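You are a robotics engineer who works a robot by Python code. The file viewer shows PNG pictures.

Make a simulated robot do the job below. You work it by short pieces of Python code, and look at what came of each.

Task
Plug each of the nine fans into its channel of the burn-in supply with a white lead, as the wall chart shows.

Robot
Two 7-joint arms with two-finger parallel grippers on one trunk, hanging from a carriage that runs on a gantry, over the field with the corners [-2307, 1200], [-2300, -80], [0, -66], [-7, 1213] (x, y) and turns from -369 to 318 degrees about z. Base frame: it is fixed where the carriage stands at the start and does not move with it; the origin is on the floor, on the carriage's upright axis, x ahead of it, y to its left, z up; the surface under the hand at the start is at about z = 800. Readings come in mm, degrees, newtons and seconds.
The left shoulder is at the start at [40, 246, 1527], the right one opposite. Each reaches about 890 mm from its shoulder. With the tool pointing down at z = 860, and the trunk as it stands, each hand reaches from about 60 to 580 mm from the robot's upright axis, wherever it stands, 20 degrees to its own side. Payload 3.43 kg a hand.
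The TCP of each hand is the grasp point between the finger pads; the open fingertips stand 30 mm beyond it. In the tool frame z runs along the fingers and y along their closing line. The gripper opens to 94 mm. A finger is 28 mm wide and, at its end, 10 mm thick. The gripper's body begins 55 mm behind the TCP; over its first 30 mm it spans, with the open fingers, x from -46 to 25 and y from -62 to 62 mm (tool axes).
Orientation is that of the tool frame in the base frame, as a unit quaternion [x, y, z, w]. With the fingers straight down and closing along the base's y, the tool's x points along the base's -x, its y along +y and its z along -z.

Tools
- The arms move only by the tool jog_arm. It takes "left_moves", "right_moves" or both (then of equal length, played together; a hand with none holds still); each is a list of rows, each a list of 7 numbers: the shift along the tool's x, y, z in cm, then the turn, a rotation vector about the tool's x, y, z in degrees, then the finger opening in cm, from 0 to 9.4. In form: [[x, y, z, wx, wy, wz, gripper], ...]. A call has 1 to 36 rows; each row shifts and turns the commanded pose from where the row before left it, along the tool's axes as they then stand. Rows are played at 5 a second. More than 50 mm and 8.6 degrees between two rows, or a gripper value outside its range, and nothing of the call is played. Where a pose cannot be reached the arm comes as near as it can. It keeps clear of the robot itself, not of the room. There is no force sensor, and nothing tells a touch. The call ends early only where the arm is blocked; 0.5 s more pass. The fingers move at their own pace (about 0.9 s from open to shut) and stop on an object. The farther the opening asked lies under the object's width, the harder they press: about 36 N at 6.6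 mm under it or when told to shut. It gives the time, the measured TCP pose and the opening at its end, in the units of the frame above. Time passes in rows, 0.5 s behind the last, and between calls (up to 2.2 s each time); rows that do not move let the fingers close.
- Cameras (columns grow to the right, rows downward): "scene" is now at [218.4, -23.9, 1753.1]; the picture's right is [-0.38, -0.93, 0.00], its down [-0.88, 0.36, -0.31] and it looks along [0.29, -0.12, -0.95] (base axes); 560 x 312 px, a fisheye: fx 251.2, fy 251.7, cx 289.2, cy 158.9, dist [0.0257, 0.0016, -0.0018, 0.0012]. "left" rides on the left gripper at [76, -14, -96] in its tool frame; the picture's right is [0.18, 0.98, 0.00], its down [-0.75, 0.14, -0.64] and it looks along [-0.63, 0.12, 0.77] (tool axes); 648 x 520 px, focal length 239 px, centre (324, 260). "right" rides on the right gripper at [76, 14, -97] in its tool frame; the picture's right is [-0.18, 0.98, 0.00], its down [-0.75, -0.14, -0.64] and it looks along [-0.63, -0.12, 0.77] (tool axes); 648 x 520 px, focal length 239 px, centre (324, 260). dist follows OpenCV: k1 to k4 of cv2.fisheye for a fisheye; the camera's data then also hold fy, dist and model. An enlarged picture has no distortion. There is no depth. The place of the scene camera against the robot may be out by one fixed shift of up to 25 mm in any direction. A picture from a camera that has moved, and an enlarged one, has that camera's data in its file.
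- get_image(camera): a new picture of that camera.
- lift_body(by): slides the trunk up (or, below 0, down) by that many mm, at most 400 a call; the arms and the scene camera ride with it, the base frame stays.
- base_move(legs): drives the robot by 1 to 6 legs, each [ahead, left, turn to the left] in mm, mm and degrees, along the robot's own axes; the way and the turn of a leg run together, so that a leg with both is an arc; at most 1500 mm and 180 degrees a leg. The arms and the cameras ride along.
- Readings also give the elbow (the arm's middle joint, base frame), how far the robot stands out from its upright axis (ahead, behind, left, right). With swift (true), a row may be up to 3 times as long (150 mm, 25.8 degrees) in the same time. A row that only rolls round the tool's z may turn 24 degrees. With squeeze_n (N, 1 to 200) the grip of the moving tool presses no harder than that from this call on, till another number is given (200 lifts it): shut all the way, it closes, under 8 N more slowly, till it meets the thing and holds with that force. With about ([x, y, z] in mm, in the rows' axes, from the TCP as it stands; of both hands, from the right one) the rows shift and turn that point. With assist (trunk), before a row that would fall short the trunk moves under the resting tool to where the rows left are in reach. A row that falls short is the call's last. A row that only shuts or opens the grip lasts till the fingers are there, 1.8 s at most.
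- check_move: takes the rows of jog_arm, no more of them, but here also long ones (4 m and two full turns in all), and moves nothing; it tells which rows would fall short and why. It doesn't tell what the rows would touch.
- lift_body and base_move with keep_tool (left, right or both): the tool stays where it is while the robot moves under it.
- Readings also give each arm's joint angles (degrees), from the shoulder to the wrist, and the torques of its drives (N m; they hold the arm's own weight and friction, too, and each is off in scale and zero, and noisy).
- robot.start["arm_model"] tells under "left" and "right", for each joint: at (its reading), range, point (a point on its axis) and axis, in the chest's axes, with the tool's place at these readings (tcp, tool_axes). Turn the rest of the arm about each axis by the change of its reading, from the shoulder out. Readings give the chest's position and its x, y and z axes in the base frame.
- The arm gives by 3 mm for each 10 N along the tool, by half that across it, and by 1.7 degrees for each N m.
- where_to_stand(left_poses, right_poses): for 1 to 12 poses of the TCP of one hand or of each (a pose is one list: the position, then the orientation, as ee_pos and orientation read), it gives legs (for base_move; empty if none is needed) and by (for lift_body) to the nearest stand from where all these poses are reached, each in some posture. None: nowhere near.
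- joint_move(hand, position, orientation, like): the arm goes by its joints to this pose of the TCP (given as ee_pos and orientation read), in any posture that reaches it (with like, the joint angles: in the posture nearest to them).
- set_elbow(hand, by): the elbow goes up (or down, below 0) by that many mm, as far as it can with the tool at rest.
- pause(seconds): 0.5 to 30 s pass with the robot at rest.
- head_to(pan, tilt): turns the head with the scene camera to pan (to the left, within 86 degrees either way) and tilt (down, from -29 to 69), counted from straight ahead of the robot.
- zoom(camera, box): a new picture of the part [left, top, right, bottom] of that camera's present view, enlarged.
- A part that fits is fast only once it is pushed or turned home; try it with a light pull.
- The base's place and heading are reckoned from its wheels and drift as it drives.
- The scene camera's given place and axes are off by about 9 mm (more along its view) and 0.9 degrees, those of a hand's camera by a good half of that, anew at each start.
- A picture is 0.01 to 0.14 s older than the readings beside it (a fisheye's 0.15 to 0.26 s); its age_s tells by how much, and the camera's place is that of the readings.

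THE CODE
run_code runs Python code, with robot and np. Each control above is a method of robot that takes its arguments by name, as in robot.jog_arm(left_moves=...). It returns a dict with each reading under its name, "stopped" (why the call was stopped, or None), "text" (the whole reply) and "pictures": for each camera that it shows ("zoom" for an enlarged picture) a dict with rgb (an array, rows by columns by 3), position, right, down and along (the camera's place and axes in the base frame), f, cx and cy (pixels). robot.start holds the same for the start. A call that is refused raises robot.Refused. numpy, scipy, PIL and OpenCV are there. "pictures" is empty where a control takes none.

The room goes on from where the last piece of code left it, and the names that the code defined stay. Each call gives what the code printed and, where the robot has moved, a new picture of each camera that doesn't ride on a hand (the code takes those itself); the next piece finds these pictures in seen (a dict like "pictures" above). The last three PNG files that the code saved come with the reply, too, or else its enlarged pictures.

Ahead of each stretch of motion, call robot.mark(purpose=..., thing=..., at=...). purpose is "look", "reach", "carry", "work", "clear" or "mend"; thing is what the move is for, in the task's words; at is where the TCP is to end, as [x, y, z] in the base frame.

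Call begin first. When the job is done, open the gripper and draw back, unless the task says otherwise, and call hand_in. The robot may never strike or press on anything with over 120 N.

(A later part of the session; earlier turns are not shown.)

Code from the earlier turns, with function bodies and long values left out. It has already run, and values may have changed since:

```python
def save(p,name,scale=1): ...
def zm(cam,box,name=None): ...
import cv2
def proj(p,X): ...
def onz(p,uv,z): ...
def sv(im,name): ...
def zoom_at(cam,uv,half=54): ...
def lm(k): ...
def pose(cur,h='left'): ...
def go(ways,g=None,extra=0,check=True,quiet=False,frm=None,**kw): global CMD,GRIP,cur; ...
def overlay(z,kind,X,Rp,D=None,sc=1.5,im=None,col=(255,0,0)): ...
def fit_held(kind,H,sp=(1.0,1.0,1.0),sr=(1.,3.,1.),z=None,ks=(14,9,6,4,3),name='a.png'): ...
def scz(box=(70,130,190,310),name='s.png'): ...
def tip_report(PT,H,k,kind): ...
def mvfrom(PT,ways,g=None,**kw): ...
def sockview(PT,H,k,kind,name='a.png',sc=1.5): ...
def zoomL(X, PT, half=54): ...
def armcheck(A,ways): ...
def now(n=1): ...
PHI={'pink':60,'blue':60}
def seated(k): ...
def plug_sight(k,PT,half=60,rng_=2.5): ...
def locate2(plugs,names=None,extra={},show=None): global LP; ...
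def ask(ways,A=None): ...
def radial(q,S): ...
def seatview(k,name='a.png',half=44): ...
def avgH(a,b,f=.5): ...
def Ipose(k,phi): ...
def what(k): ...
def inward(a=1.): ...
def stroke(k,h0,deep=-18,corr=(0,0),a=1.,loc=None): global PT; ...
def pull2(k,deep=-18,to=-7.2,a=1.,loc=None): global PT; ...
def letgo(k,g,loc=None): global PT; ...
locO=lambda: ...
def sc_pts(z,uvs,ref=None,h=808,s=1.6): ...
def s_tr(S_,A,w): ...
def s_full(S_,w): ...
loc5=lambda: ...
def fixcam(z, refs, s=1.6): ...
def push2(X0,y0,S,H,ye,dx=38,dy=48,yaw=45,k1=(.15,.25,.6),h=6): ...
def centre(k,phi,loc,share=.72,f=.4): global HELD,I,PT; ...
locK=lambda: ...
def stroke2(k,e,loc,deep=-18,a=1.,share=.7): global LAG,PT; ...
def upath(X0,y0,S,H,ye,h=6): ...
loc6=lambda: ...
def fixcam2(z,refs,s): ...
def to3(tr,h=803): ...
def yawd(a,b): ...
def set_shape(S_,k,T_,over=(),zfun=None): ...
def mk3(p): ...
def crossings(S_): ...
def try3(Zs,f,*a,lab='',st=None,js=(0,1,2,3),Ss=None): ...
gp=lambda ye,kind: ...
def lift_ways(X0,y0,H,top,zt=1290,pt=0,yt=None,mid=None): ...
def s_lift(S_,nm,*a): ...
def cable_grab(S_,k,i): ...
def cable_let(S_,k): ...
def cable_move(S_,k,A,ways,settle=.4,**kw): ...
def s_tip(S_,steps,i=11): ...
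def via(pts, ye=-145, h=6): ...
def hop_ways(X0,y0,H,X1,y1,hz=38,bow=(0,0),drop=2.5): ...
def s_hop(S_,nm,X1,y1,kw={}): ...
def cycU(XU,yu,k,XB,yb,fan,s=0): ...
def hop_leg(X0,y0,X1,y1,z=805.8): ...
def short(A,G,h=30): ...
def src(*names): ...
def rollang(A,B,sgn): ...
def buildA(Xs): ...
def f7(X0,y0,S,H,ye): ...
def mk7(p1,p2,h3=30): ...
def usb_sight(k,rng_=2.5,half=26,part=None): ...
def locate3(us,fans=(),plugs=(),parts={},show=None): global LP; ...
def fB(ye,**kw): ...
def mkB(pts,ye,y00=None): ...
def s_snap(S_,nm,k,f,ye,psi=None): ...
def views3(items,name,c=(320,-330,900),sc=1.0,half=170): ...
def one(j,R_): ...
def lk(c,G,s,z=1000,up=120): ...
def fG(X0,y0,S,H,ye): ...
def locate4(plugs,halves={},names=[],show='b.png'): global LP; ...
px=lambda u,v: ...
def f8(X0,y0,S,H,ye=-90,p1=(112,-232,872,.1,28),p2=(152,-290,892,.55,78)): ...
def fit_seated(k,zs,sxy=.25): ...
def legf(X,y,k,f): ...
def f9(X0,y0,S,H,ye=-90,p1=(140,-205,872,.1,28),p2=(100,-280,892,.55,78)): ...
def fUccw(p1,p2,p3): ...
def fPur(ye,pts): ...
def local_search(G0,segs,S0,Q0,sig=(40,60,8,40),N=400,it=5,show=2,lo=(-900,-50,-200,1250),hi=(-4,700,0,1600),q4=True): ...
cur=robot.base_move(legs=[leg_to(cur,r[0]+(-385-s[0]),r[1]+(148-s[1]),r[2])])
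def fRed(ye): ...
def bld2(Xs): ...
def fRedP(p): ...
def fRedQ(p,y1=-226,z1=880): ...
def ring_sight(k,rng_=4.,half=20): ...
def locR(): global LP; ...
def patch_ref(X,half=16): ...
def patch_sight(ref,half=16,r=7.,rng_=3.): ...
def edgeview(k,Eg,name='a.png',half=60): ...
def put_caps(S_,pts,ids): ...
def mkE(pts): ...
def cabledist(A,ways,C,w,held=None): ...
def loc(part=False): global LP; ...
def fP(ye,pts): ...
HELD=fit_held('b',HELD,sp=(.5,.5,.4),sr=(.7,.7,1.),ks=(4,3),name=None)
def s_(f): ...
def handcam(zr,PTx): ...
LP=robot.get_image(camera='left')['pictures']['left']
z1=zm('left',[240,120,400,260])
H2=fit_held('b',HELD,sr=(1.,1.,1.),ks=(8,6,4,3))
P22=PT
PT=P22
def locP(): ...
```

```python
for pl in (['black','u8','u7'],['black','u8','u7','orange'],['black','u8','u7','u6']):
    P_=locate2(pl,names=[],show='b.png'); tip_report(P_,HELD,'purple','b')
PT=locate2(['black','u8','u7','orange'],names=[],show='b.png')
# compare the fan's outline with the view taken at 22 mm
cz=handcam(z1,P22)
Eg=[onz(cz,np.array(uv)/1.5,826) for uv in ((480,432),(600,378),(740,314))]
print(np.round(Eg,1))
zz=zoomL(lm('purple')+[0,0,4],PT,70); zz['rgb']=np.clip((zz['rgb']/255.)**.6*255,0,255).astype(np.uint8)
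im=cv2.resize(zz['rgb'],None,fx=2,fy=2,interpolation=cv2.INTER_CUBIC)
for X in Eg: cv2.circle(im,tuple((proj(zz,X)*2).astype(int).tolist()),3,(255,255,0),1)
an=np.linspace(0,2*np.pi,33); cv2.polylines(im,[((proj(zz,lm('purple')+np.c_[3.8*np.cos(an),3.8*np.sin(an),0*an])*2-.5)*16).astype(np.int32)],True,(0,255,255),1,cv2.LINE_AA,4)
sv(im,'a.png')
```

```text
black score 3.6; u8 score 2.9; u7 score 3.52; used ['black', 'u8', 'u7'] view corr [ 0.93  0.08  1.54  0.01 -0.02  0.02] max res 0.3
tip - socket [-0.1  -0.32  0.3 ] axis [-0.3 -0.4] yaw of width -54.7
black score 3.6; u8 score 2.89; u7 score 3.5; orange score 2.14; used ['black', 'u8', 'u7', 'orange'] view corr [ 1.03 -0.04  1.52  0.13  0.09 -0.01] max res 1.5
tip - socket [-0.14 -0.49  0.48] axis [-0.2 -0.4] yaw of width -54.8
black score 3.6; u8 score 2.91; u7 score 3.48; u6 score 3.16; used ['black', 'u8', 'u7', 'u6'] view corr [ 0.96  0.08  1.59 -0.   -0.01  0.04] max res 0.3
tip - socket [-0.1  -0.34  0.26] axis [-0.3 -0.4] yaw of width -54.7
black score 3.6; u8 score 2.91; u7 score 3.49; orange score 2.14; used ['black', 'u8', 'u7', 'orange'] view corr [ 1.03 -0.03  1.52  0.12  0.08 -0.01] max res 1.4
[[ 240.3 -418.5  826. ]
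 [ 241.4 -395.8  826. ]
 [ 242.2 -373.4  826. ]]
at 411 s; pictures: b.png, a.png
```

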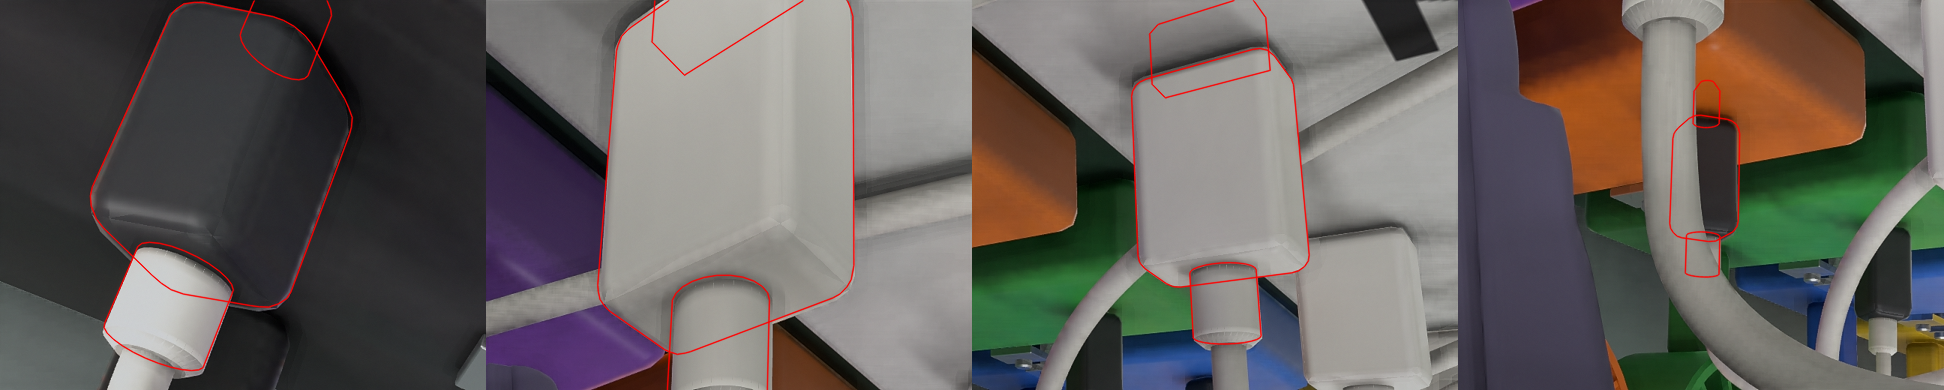

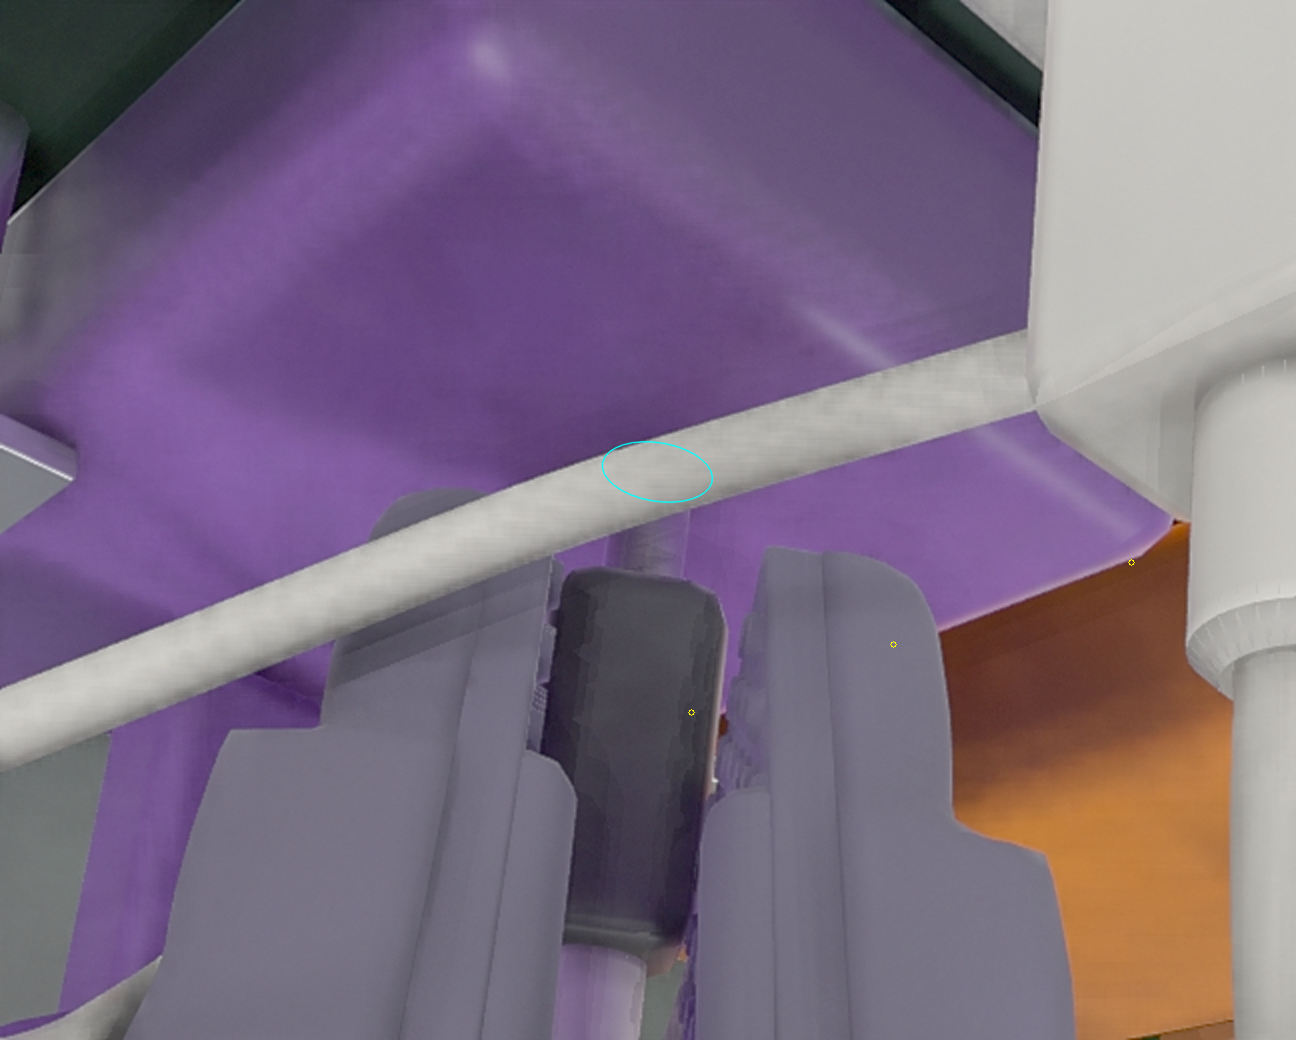

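```python
def locP():
    return locate2(['black','u8','u7','u6'],names=[],show='b.png')
e=np.array([-.25,-.32,.4])
e=stroke2('purple',e,locP,a=1.0)
save(LP,'l0.png',1.5)
```

```text
t 412.1 stop None read [197.6, -369.9, 862.0] grip 10.7 q [59, 63, -124, 95, -39, -52, -162] chest 1442.6
[4.99, 3.56, 2.44, -1.38, 0.75, 2.15, -0.06]
black score 3.27; u8 score 2.98; u7 score 3.41; u6 score 2.89; used ['black', 'u8', 'u7', 'u6'] view corr [ 1.4   1.21  1.55  0.06  0.06 -0.06] max res 0.9
tip - socket [-0.09 -0.43 -9.15] axis [ 0.5 -1.2] yaw of width -54.6
at 412 s; pictures: scene, b.png, a.png, l0.png
```

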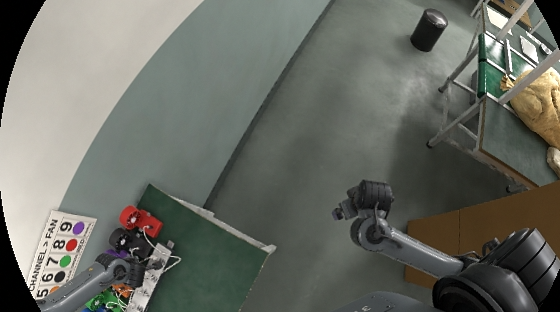

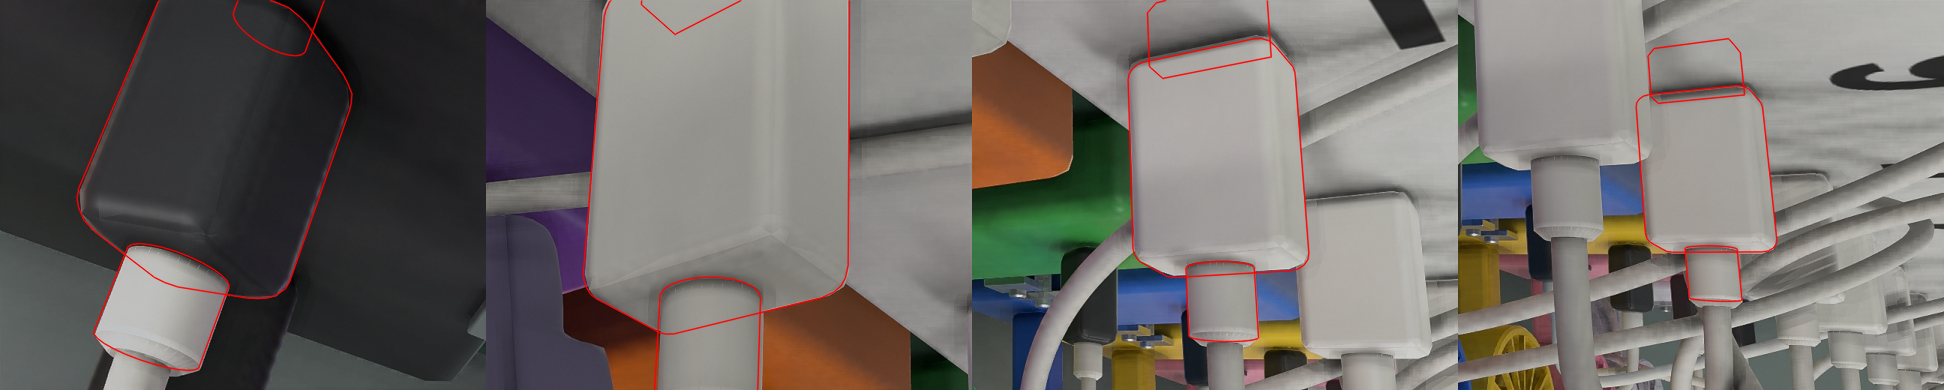

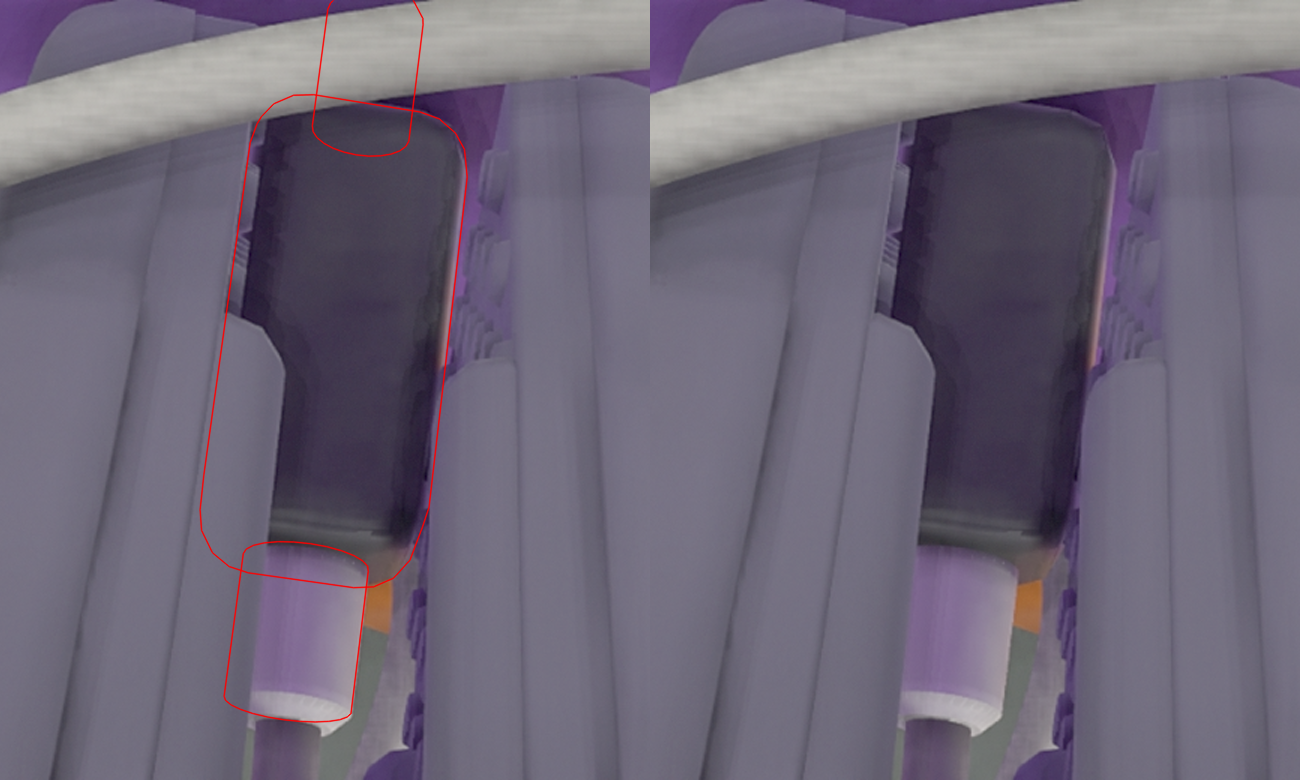

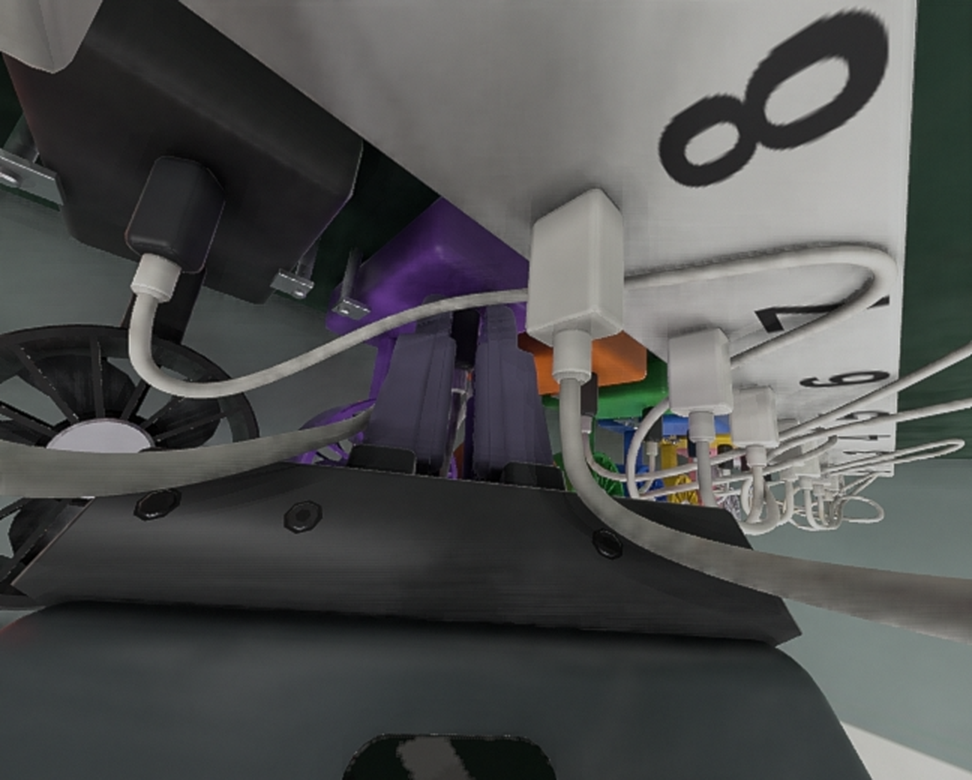

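```python
e=pull2('purple',a=1.0,to=-7.7,loc=locP); seatview('purple')
```

```text
t 412.7 stop None read [199.3, -371.5, 862.2] grip 10.7 torq [10.8, 7.37, 5.23, -0.26, -1.16, -1.03, -0.08]
rose 0.2
black score 3.12; u8 score 2.92; u7 score 3.45; u6 score 2.99; used ['black', 'u8', 'u7', 'u6'] view corr [-0.52  1.77  0.81  0.08  0.03 -0.04] max res 0.9
tip - socket [-0.27 -0.26 -8.97] axis [-0.2 -0.4] yaw of width -54.6
at 413 s; pictures: scene, b.png, a.png
```

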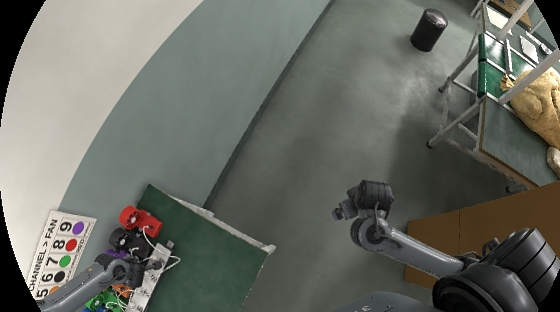

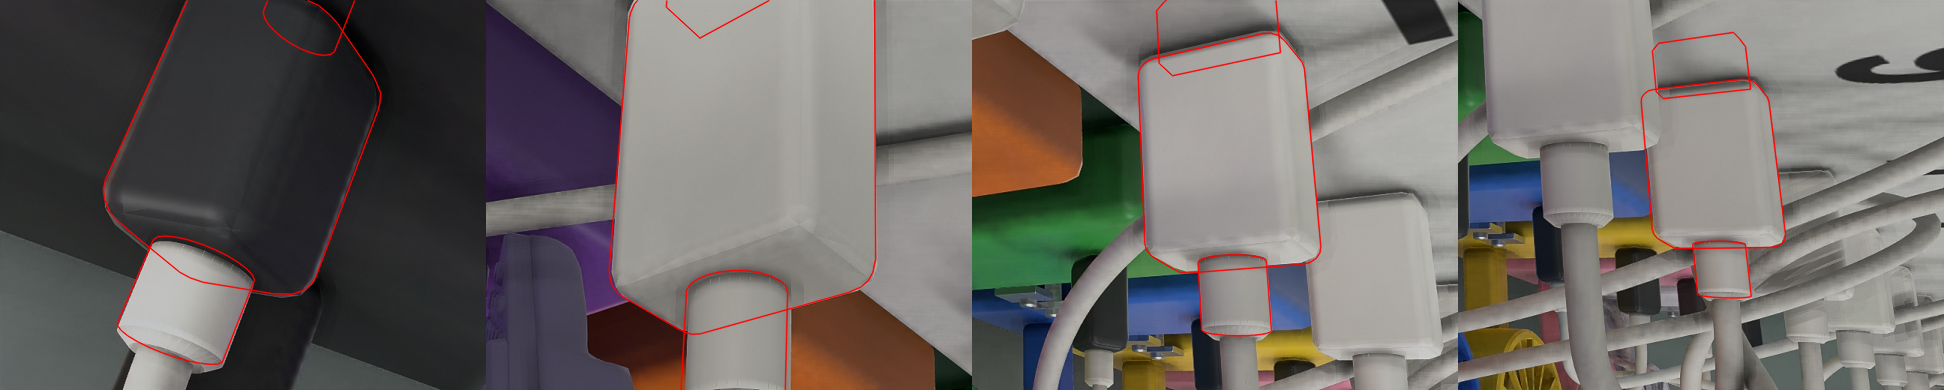

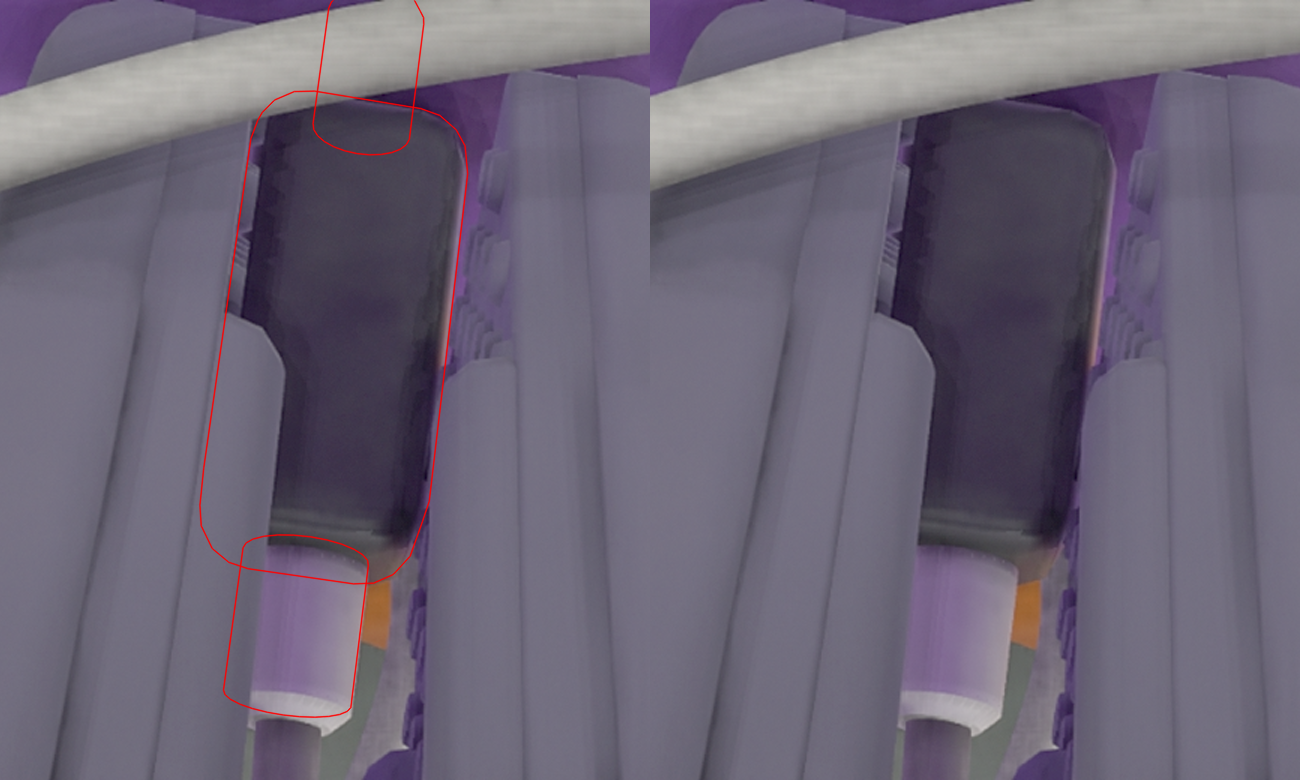

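```python
letgo('purple',2.0,loc=locP)
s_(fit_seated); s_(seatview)
```

```text
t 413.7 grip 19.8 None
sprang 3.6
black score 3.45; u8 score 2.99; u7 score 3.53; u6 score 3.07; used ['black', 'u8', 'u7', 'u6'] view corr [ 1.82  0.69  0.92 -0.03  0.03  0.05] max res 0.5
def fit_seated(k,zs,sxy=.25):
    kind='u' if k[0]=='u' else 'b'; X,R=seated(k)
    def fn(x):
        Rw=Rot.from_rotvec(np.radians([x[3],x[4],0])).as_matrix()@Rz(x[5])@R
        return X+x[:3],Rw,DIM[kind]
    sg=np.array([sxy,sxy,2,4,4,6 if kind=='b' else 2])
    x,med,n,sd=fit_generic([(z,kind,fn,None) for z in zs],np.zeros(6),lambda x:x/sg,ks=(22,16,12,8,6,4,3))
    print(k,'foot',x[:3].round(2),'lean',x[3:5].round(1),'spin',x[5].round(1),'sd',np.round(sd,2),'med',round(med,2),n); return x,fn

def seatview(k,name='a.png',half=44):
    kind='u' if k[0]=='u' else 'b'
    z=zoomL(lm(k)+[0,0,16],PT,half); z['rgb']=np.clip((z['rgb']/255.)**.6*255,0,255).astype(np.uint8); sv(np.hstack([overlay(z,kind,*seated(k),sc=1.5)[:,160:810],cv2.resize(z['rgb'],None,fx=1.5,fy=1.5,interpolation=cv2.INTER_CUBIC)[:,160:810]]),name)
at 414 s; pictures: scene, b.png, a.png, l0.png
```

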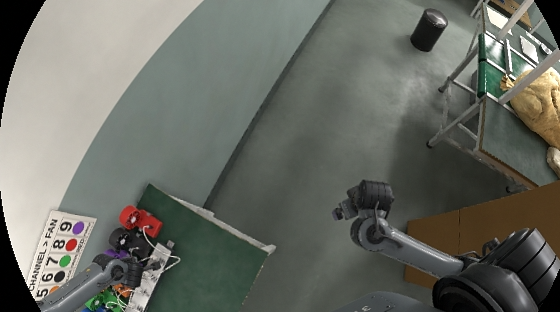

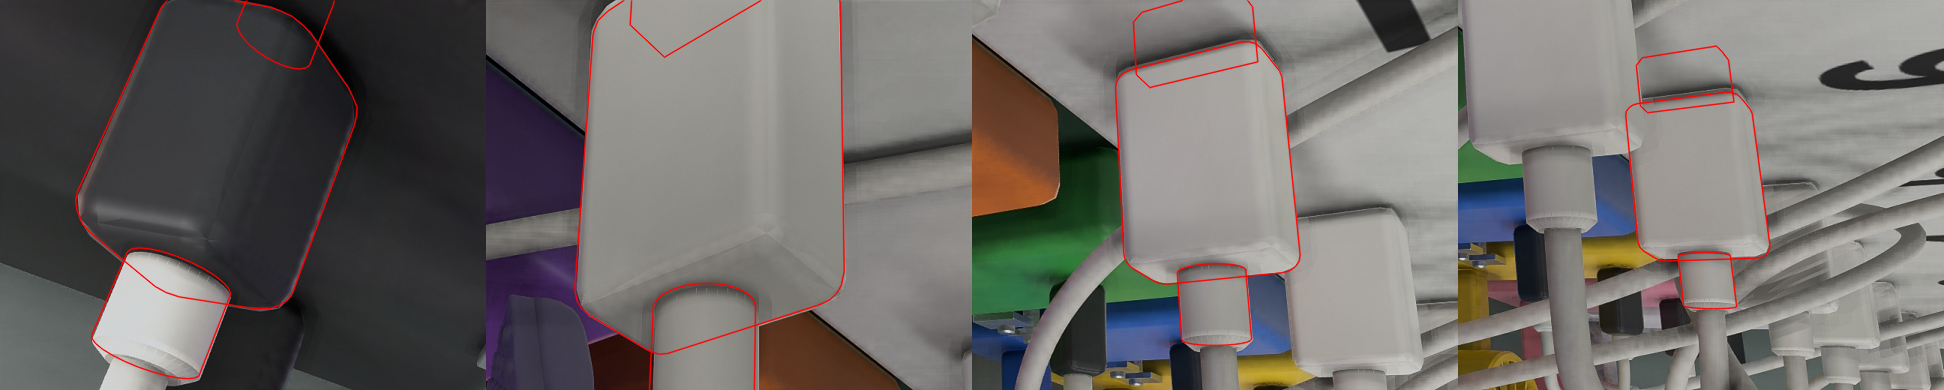

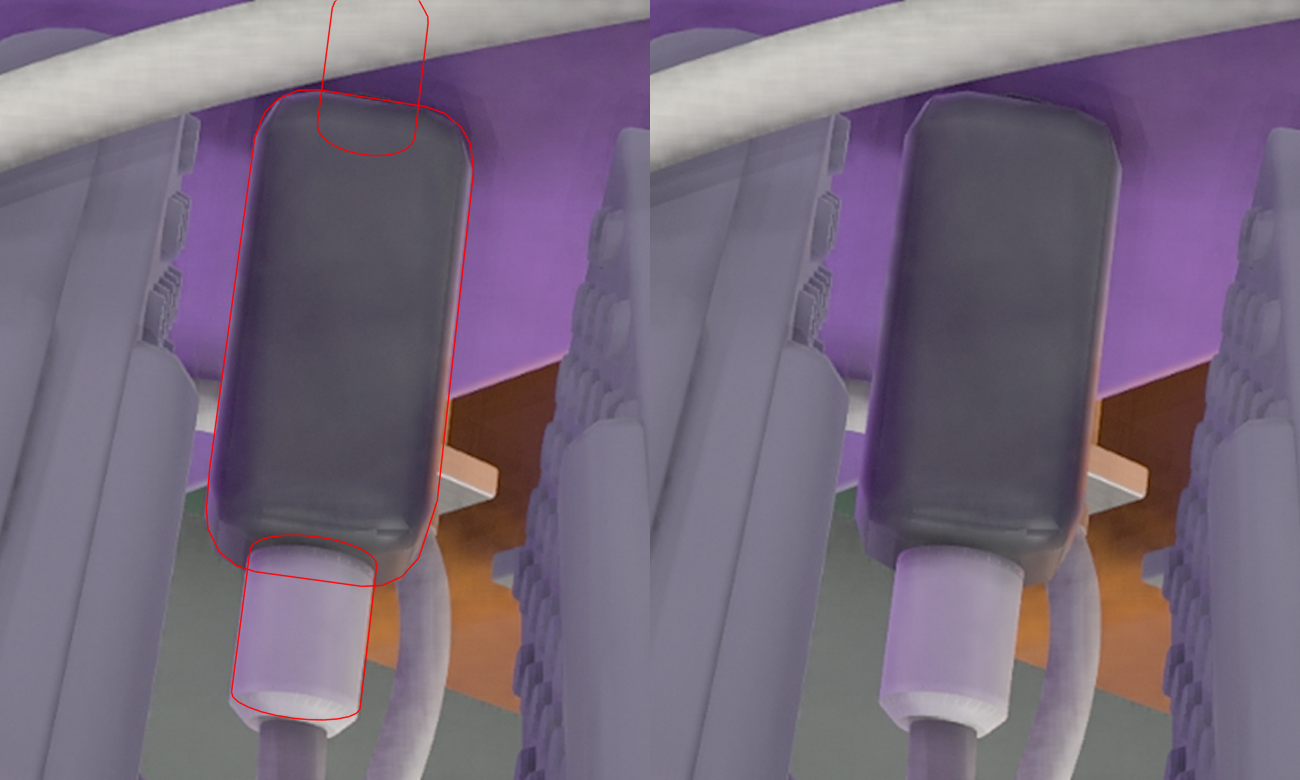

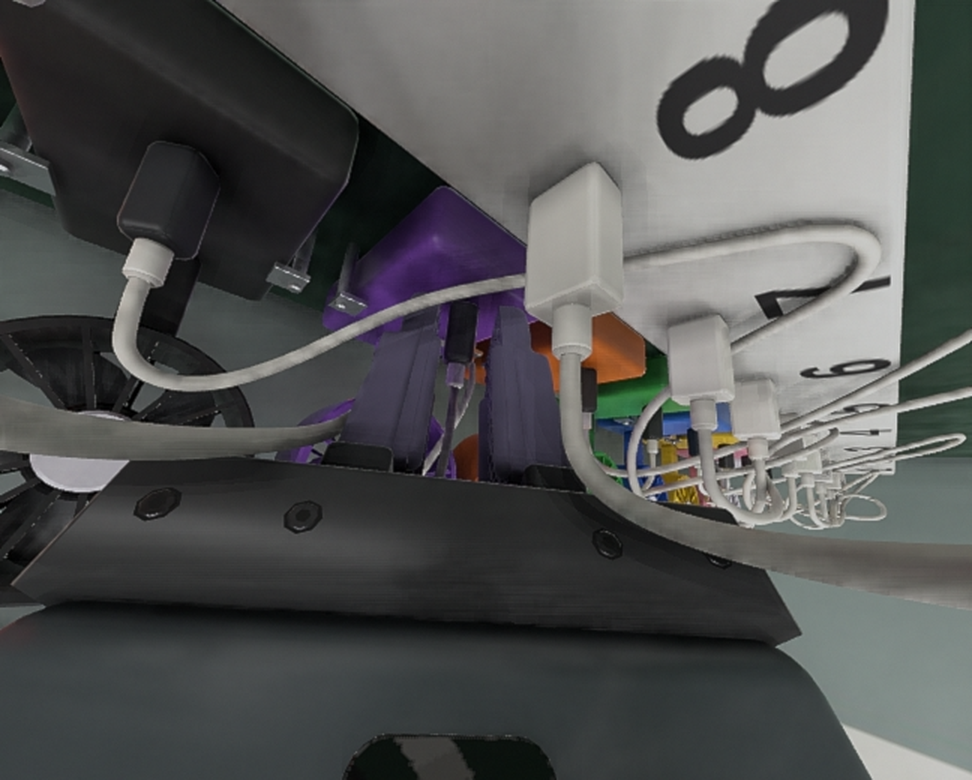

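```python
zp=zoomL(lm('purple')+[0,0,16],PT,44)
x,fn=fit_seated('purple',[zp])
z3=scz((120,235,190,300),'s.png')
z4=zm('left',[330,200,648,460]); save(z4,'a.png',1.5)
z5=zm('left',[240,220,360,340]); z5['rgb']=np.clip((z5['rgb']/255.)**.6*255,0,255).astype(np.uint8); save(z5,'b.png',1.5)
print(LP['position'],PT[0])
```

```text
purple foot [-0.12  0.05 -0.14] lean [3.1 2.2] spin -0.6 sd [0.1  0.14 0.07 0.91 0.68 0.24] med 0.25 181
[ 120.8 -284.5  901.4] [ 201.63 -372.73  865.07]
at 414 s; pictures: s.png, a.png, b.png
```

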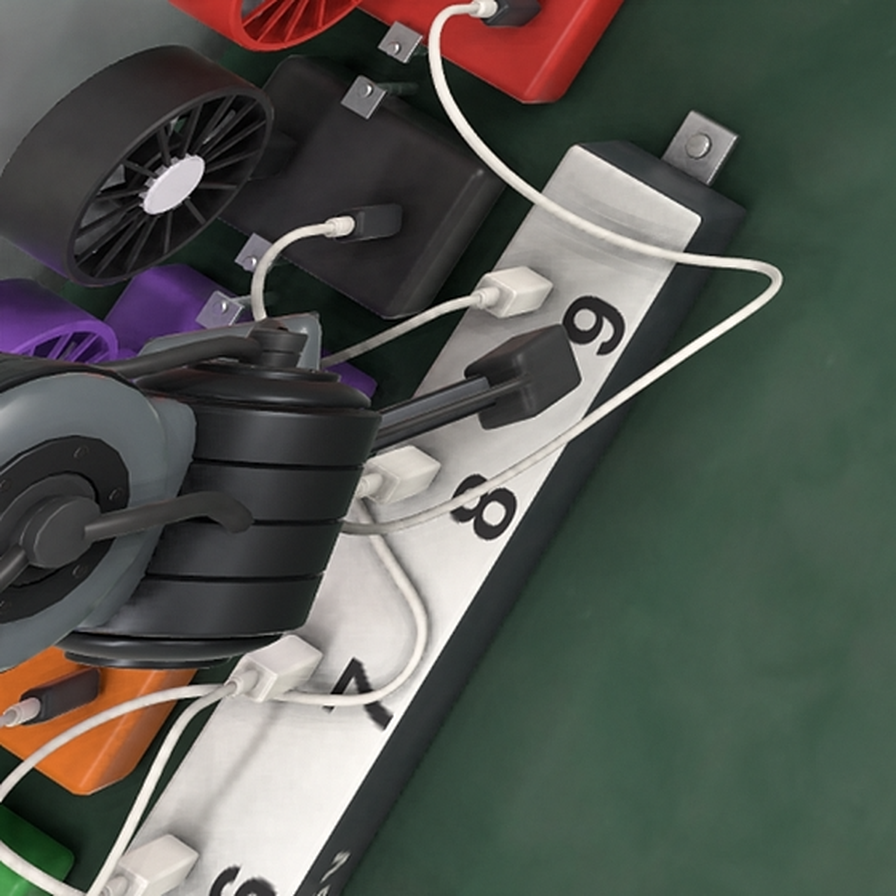

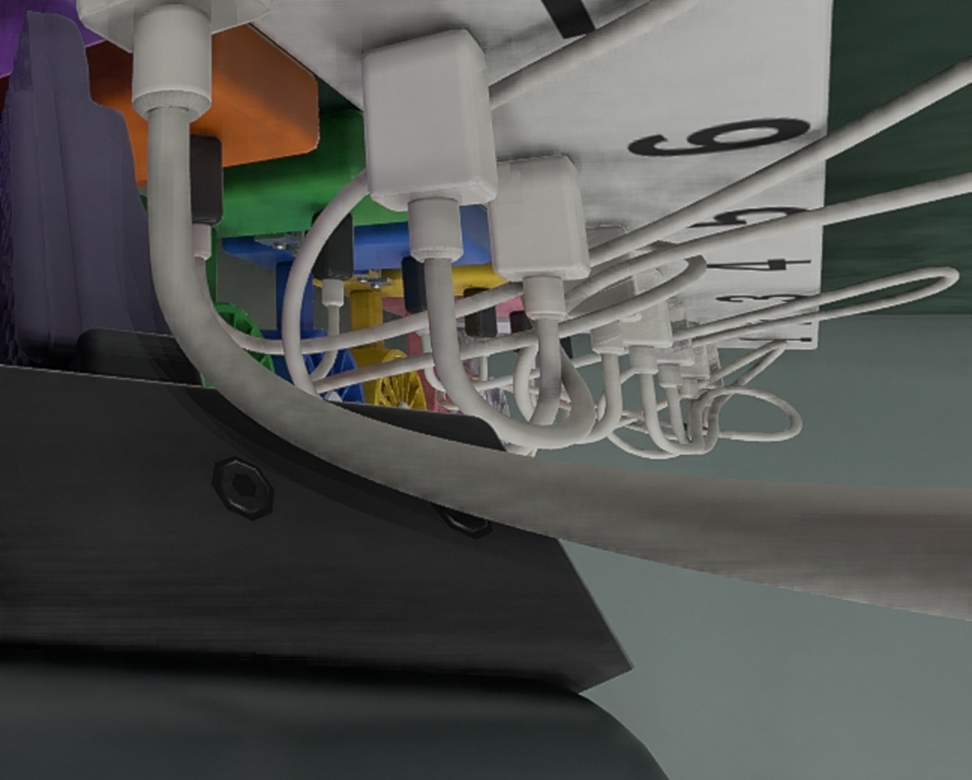

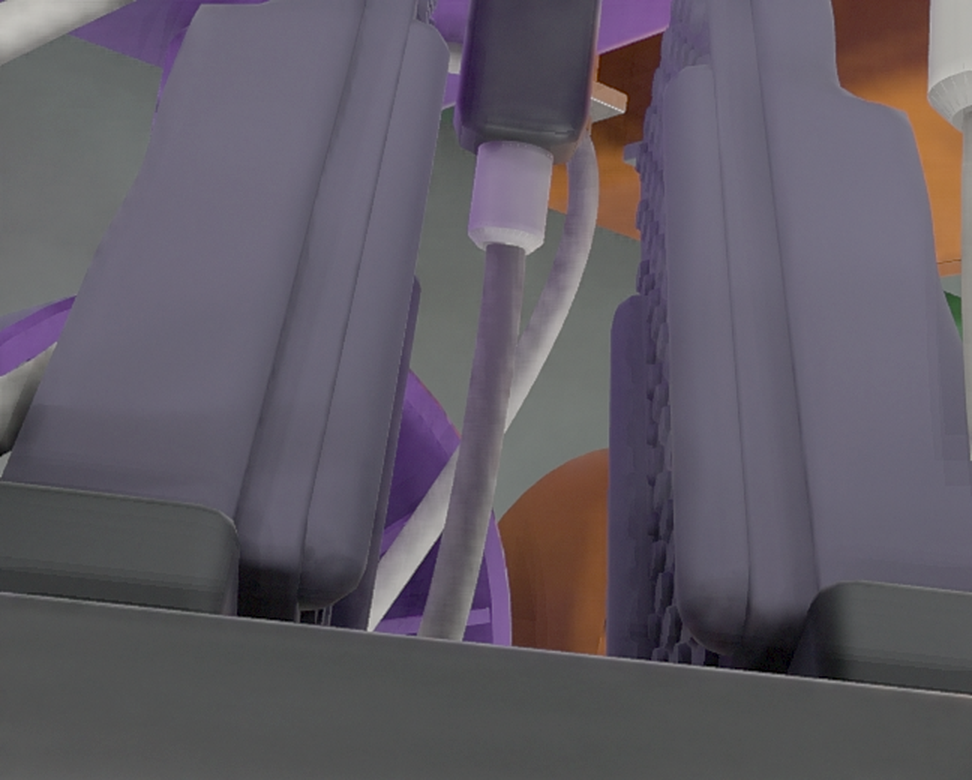

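```python
zt=PT[1][:,2]
W0=(PT[0]-zt*32+[0,0,10],PT[1]); W=(PT[0]-zt*56+[0,0,78],PT[1])
print(W0[0],W[0]); print(armcheck(PT,[W0,W])); print(ask([W0,W])[:300])
robot.mark(purpose='clear',thing='draw back from the plug in the purple fan',at=W[0].round(1).tolist())
mvfrom(PT,[W0,W])
LP=robot.get_image(camera='left')['pictures']['left']; save(LP,'l0.png',1.5)
z3=scz((100,215,230,312))
```

```text
[ 191.17 -357.89  901.42] [ 183.33 -346.76  989.19]
margin 9 step 4 end [71, 76, -116, 118, -71, -55, -146]
every row is in reach
t 415.1 stop None read [181.4, -344.6, 990.2] grip 19.8 q [69, 76, -115, 118, -71, -55, -146] chest 1441.5
at 415 s; pictures: scene, l0.png, s.png
```

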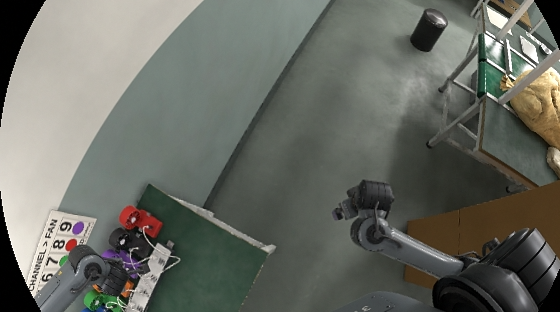

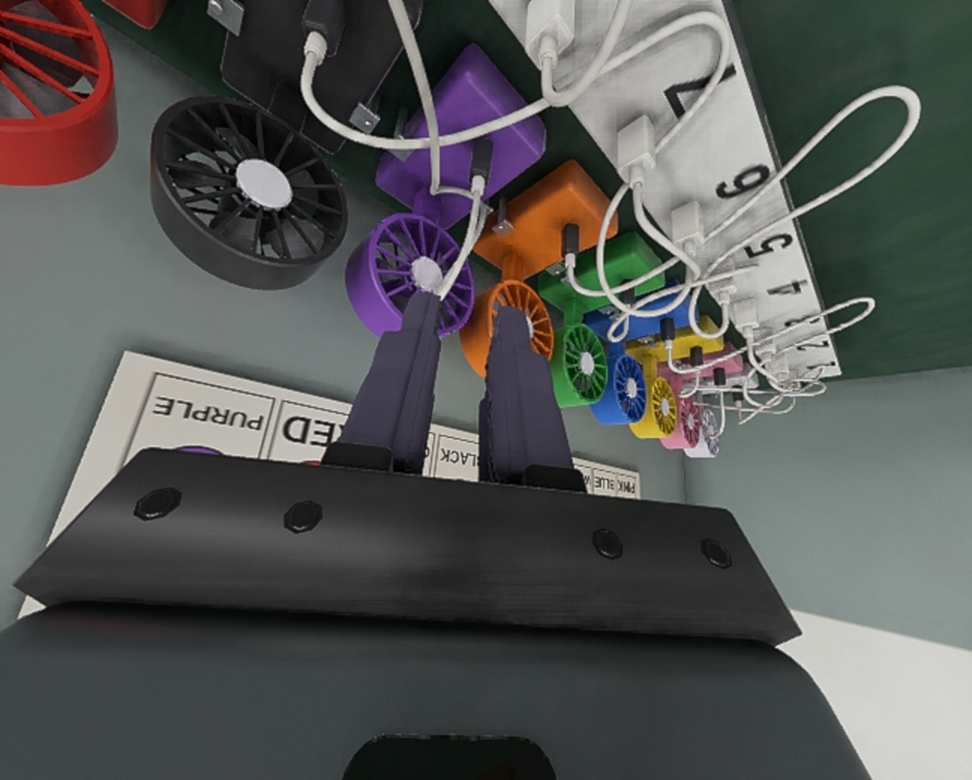

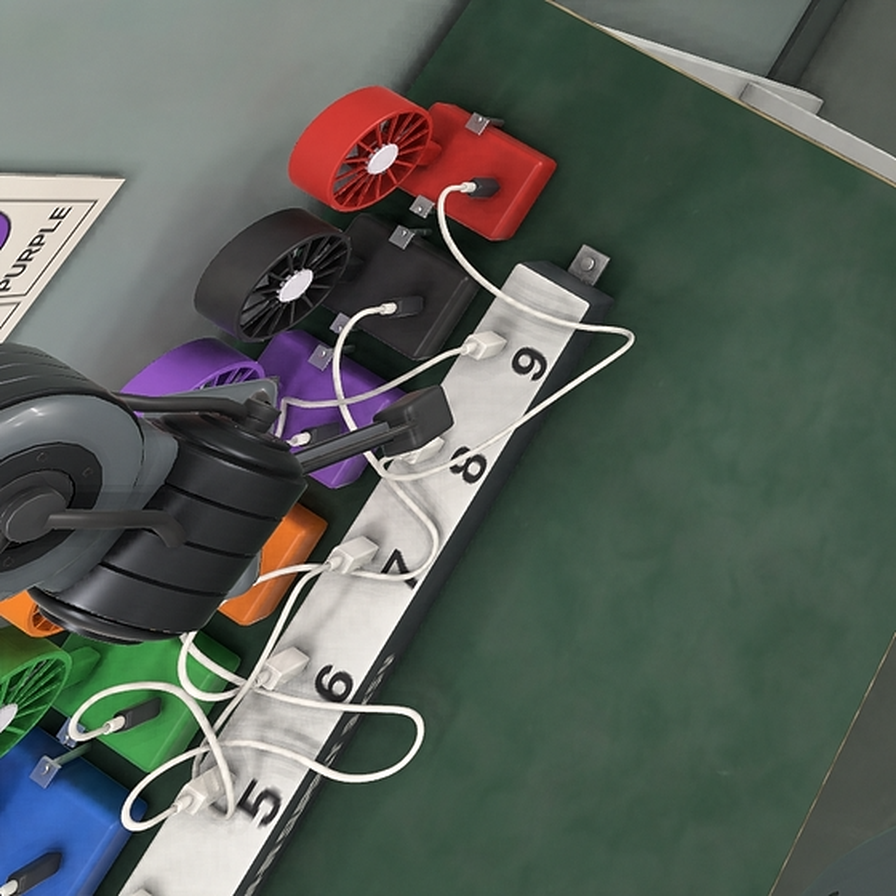

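```python
z1=zm('left',[255,100,375,230]); save(z1,'a.png',1.5)
PT=locate2(['black','purple','orange','u7'],names=[],show='b.png'); print(PT[0],pose(cur)[0])
cH=handcam(z1,PT)
for zz_ in (900,920,940,960): print(zz_, onz(handcam(LP,PT),(294,196),zz_).round(0))
print('left fingertip',PT[0]+PT[1]@[0,-12,30])
```

```text
black score 3.63; purple score 3.84; orange score 3.88; u7 score 3.08; used ['black', 'purple', 'orange', 'u7'] view corr [ 1.08 -0.16  0.55  0.08  0.1  -0.12] max res 2.1
[ 182.67 -346.44  989.59] [ 181.4 -344.6  990.2]
900 [ 230. -440.  900.]
920 [ 211. -411.  920.]
940 [ 193. -382.  940.]
960 [ 174. -352.  960.]
left fingertip [ 182.57 -367.17  964.81]
at 415 s; pictures: a.png, b.png
```

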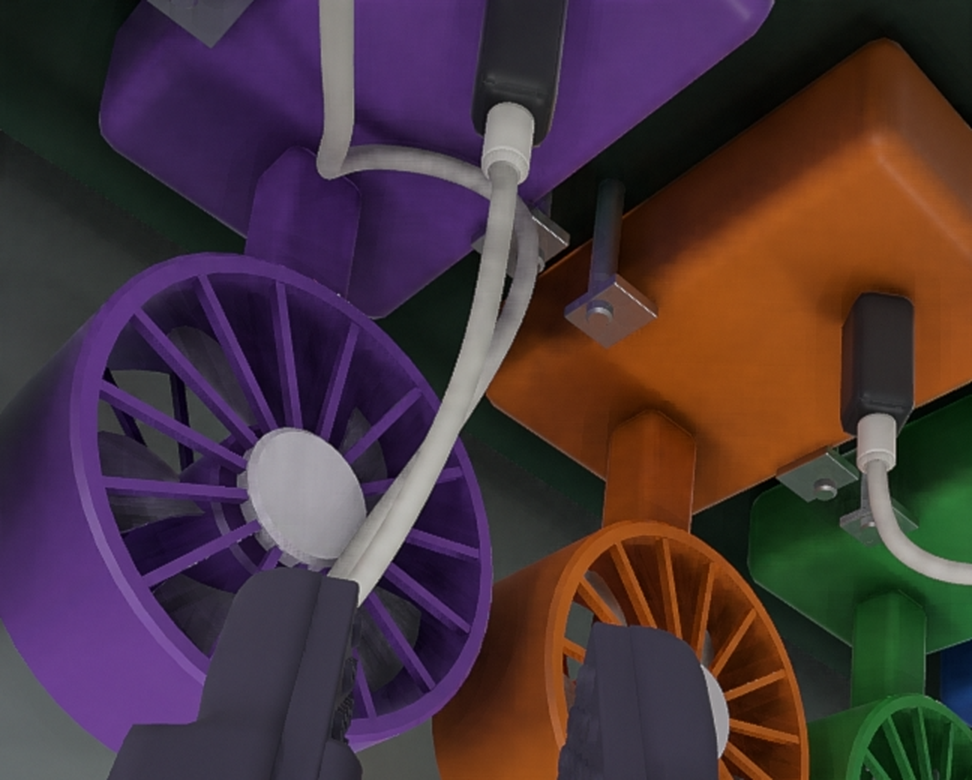

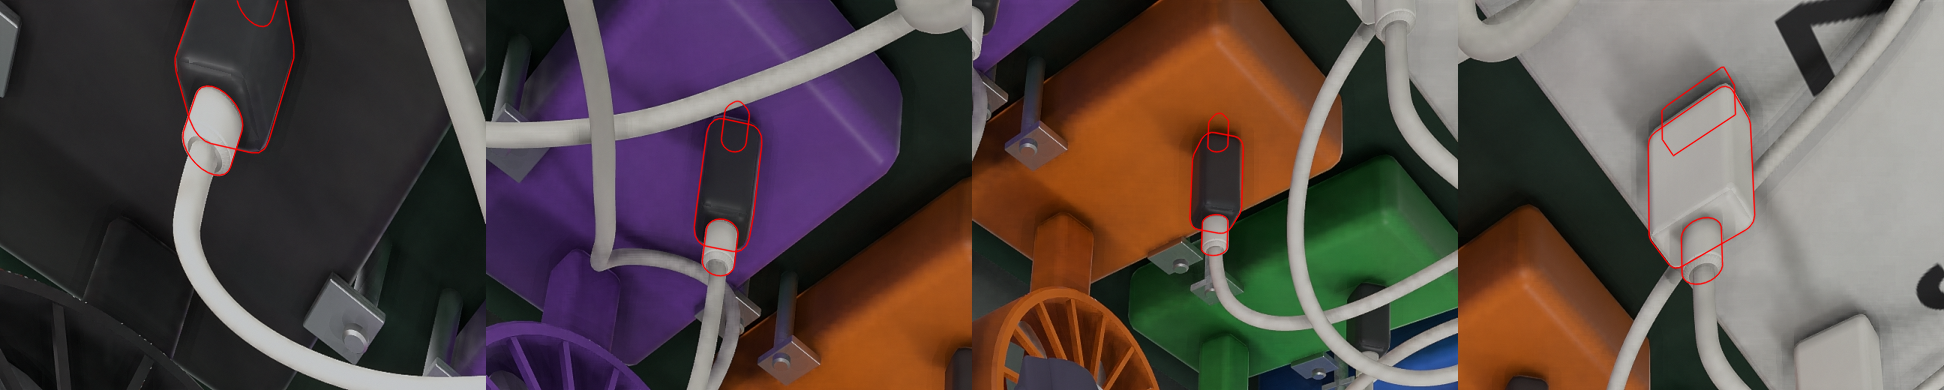

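```python
ALL=['u%d'%i for i in range(1,10)]+['pink','blue','white','yellow','orange','black','green','red','purple']
print({k:lm(k).round(0).tolist() for k in ALL}); print(PHI)
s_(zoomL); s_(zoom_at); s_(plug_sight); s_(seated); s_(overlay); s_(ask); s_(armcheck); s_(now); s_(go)
```

```text
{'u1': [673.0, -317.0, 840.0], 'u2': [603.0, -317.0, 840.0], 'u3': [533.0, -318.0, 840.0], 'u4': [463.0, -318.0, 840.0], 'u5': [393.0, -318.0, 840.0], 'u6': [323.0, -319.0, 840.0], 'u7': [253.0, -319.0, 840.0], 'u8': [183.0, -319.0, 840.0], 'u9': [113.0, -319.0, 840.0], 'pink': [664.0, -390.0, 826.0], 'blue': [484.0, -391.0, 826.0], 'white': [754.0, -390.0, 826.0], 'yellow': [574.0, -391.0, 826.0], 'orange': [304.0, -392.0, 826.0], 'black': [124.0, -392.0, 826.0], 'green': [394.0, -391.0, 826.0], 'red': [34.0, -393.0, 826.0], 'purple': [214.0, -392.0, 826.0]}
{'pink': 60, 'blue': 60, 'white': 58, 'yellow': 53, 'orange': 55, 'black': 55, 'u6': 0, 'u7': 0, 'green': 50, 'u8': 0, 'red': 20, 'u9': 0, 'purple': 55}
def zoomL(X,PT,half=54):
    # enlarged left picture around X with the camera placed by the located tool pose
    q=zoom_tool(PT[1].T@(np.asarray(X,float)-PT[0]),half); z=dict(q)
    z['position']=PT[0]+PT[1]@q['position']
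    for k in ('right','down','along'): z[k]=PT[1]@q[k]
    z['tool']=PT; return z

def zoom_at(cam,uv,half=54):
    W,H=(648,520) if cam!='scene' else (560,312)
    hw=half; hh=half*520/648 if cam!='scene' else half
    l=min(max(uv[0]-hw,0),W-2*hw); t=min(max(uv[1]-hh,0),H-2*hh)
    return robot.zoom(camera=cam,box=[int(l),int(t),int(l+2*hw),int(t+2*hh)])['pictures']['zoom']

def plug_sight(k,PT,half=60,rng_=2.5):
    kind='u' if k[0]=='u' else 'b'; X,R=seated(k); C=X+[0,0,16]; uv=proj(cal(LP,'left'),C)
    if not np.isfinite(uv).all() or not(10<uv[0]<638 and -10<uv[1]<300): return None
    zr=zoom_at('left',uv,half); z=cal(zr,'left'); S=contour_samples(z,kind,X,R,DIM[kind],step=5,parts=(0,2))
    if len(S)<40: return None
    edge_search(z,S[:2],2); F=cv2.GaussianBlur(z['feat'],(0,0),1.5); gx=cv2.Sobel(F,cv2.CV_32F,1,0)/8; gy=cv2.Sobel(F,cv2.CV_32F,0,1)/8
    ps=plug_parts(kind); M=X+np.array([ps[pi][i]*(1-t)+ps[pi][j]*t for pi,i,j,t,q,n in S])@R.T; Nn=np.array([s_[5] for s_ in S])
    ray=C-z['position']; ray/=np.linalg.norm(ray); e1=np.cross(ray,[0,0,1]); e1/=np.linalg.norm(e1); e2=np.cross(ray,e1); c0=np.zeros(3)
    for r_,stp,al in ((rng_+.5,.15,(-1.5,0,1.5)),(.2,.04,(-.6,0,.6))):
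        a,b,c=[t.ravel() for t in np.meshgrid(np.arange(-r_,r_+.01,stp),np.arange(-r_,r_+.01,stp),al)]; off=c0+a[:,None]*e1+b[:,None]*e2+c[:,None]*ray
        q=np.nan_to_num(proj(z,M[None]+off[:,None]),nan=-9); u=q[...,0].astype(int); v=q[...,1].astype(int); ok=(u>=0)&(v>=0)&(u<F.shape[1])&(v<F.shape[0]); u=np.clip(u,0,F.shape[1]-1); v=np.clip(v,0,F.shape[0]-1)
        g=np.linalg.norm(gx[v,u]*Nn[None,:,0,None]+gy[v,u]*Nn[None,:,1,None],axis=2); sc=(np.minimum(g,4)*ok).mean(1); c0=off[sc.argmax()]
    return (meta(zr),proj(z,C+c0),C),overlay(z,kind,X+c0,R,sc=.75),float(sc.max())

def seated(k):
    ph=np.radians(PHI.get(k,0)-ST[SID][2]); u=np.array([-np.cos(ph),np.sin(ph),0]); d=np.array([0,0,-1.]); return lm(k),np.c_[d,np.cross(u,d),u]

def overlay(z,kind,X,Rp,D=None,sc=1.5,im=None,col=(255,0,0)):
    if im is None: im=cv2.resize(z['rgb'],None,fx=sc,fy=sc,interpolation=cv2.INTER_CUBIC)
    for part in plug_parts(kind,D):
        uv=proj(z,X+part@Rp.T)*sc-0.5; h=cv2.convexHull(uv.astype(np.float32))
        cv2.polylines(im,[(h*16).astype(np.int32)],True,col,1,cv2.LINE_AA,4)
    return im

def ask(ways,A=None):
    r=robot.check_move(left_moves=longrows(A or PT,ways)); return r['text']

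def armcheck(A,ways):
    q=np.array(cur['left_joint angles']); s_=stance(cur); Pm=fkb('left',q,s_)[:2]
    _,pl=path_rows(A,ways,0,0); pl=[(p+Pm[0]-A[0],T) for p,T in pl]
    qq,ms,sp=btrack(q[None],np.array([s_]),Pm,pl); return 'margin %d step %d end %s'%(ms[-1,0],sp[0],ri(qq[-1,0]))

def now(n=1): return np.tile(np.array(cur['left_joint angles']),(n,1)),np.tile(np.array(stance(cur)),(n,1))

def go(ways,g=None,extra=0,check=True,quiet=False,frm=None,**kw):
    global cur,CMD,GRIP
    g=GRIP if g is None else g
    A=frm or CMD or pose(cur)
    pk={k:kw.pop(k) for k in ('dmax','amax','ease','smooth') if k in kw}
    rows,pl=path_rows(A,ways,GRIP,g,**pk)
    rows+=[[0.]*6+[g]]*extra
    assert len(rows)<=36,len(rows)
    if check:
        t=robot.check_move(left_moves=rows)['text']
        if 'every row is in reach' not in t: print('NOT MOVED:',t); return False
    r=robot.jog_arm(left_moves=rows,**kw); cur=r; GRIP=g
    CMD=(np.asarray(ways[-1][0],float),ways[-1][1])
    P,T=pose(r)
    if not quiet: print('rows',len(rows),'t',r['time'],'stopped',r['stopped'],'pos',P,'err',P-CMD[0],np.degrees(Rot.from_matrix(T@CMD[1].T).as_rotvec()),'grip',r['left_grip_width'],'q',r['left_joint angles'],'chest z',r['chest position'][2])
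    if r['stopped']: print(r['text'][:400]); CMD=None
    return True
at 415 s; pictures: none, as the robot has not moved
```

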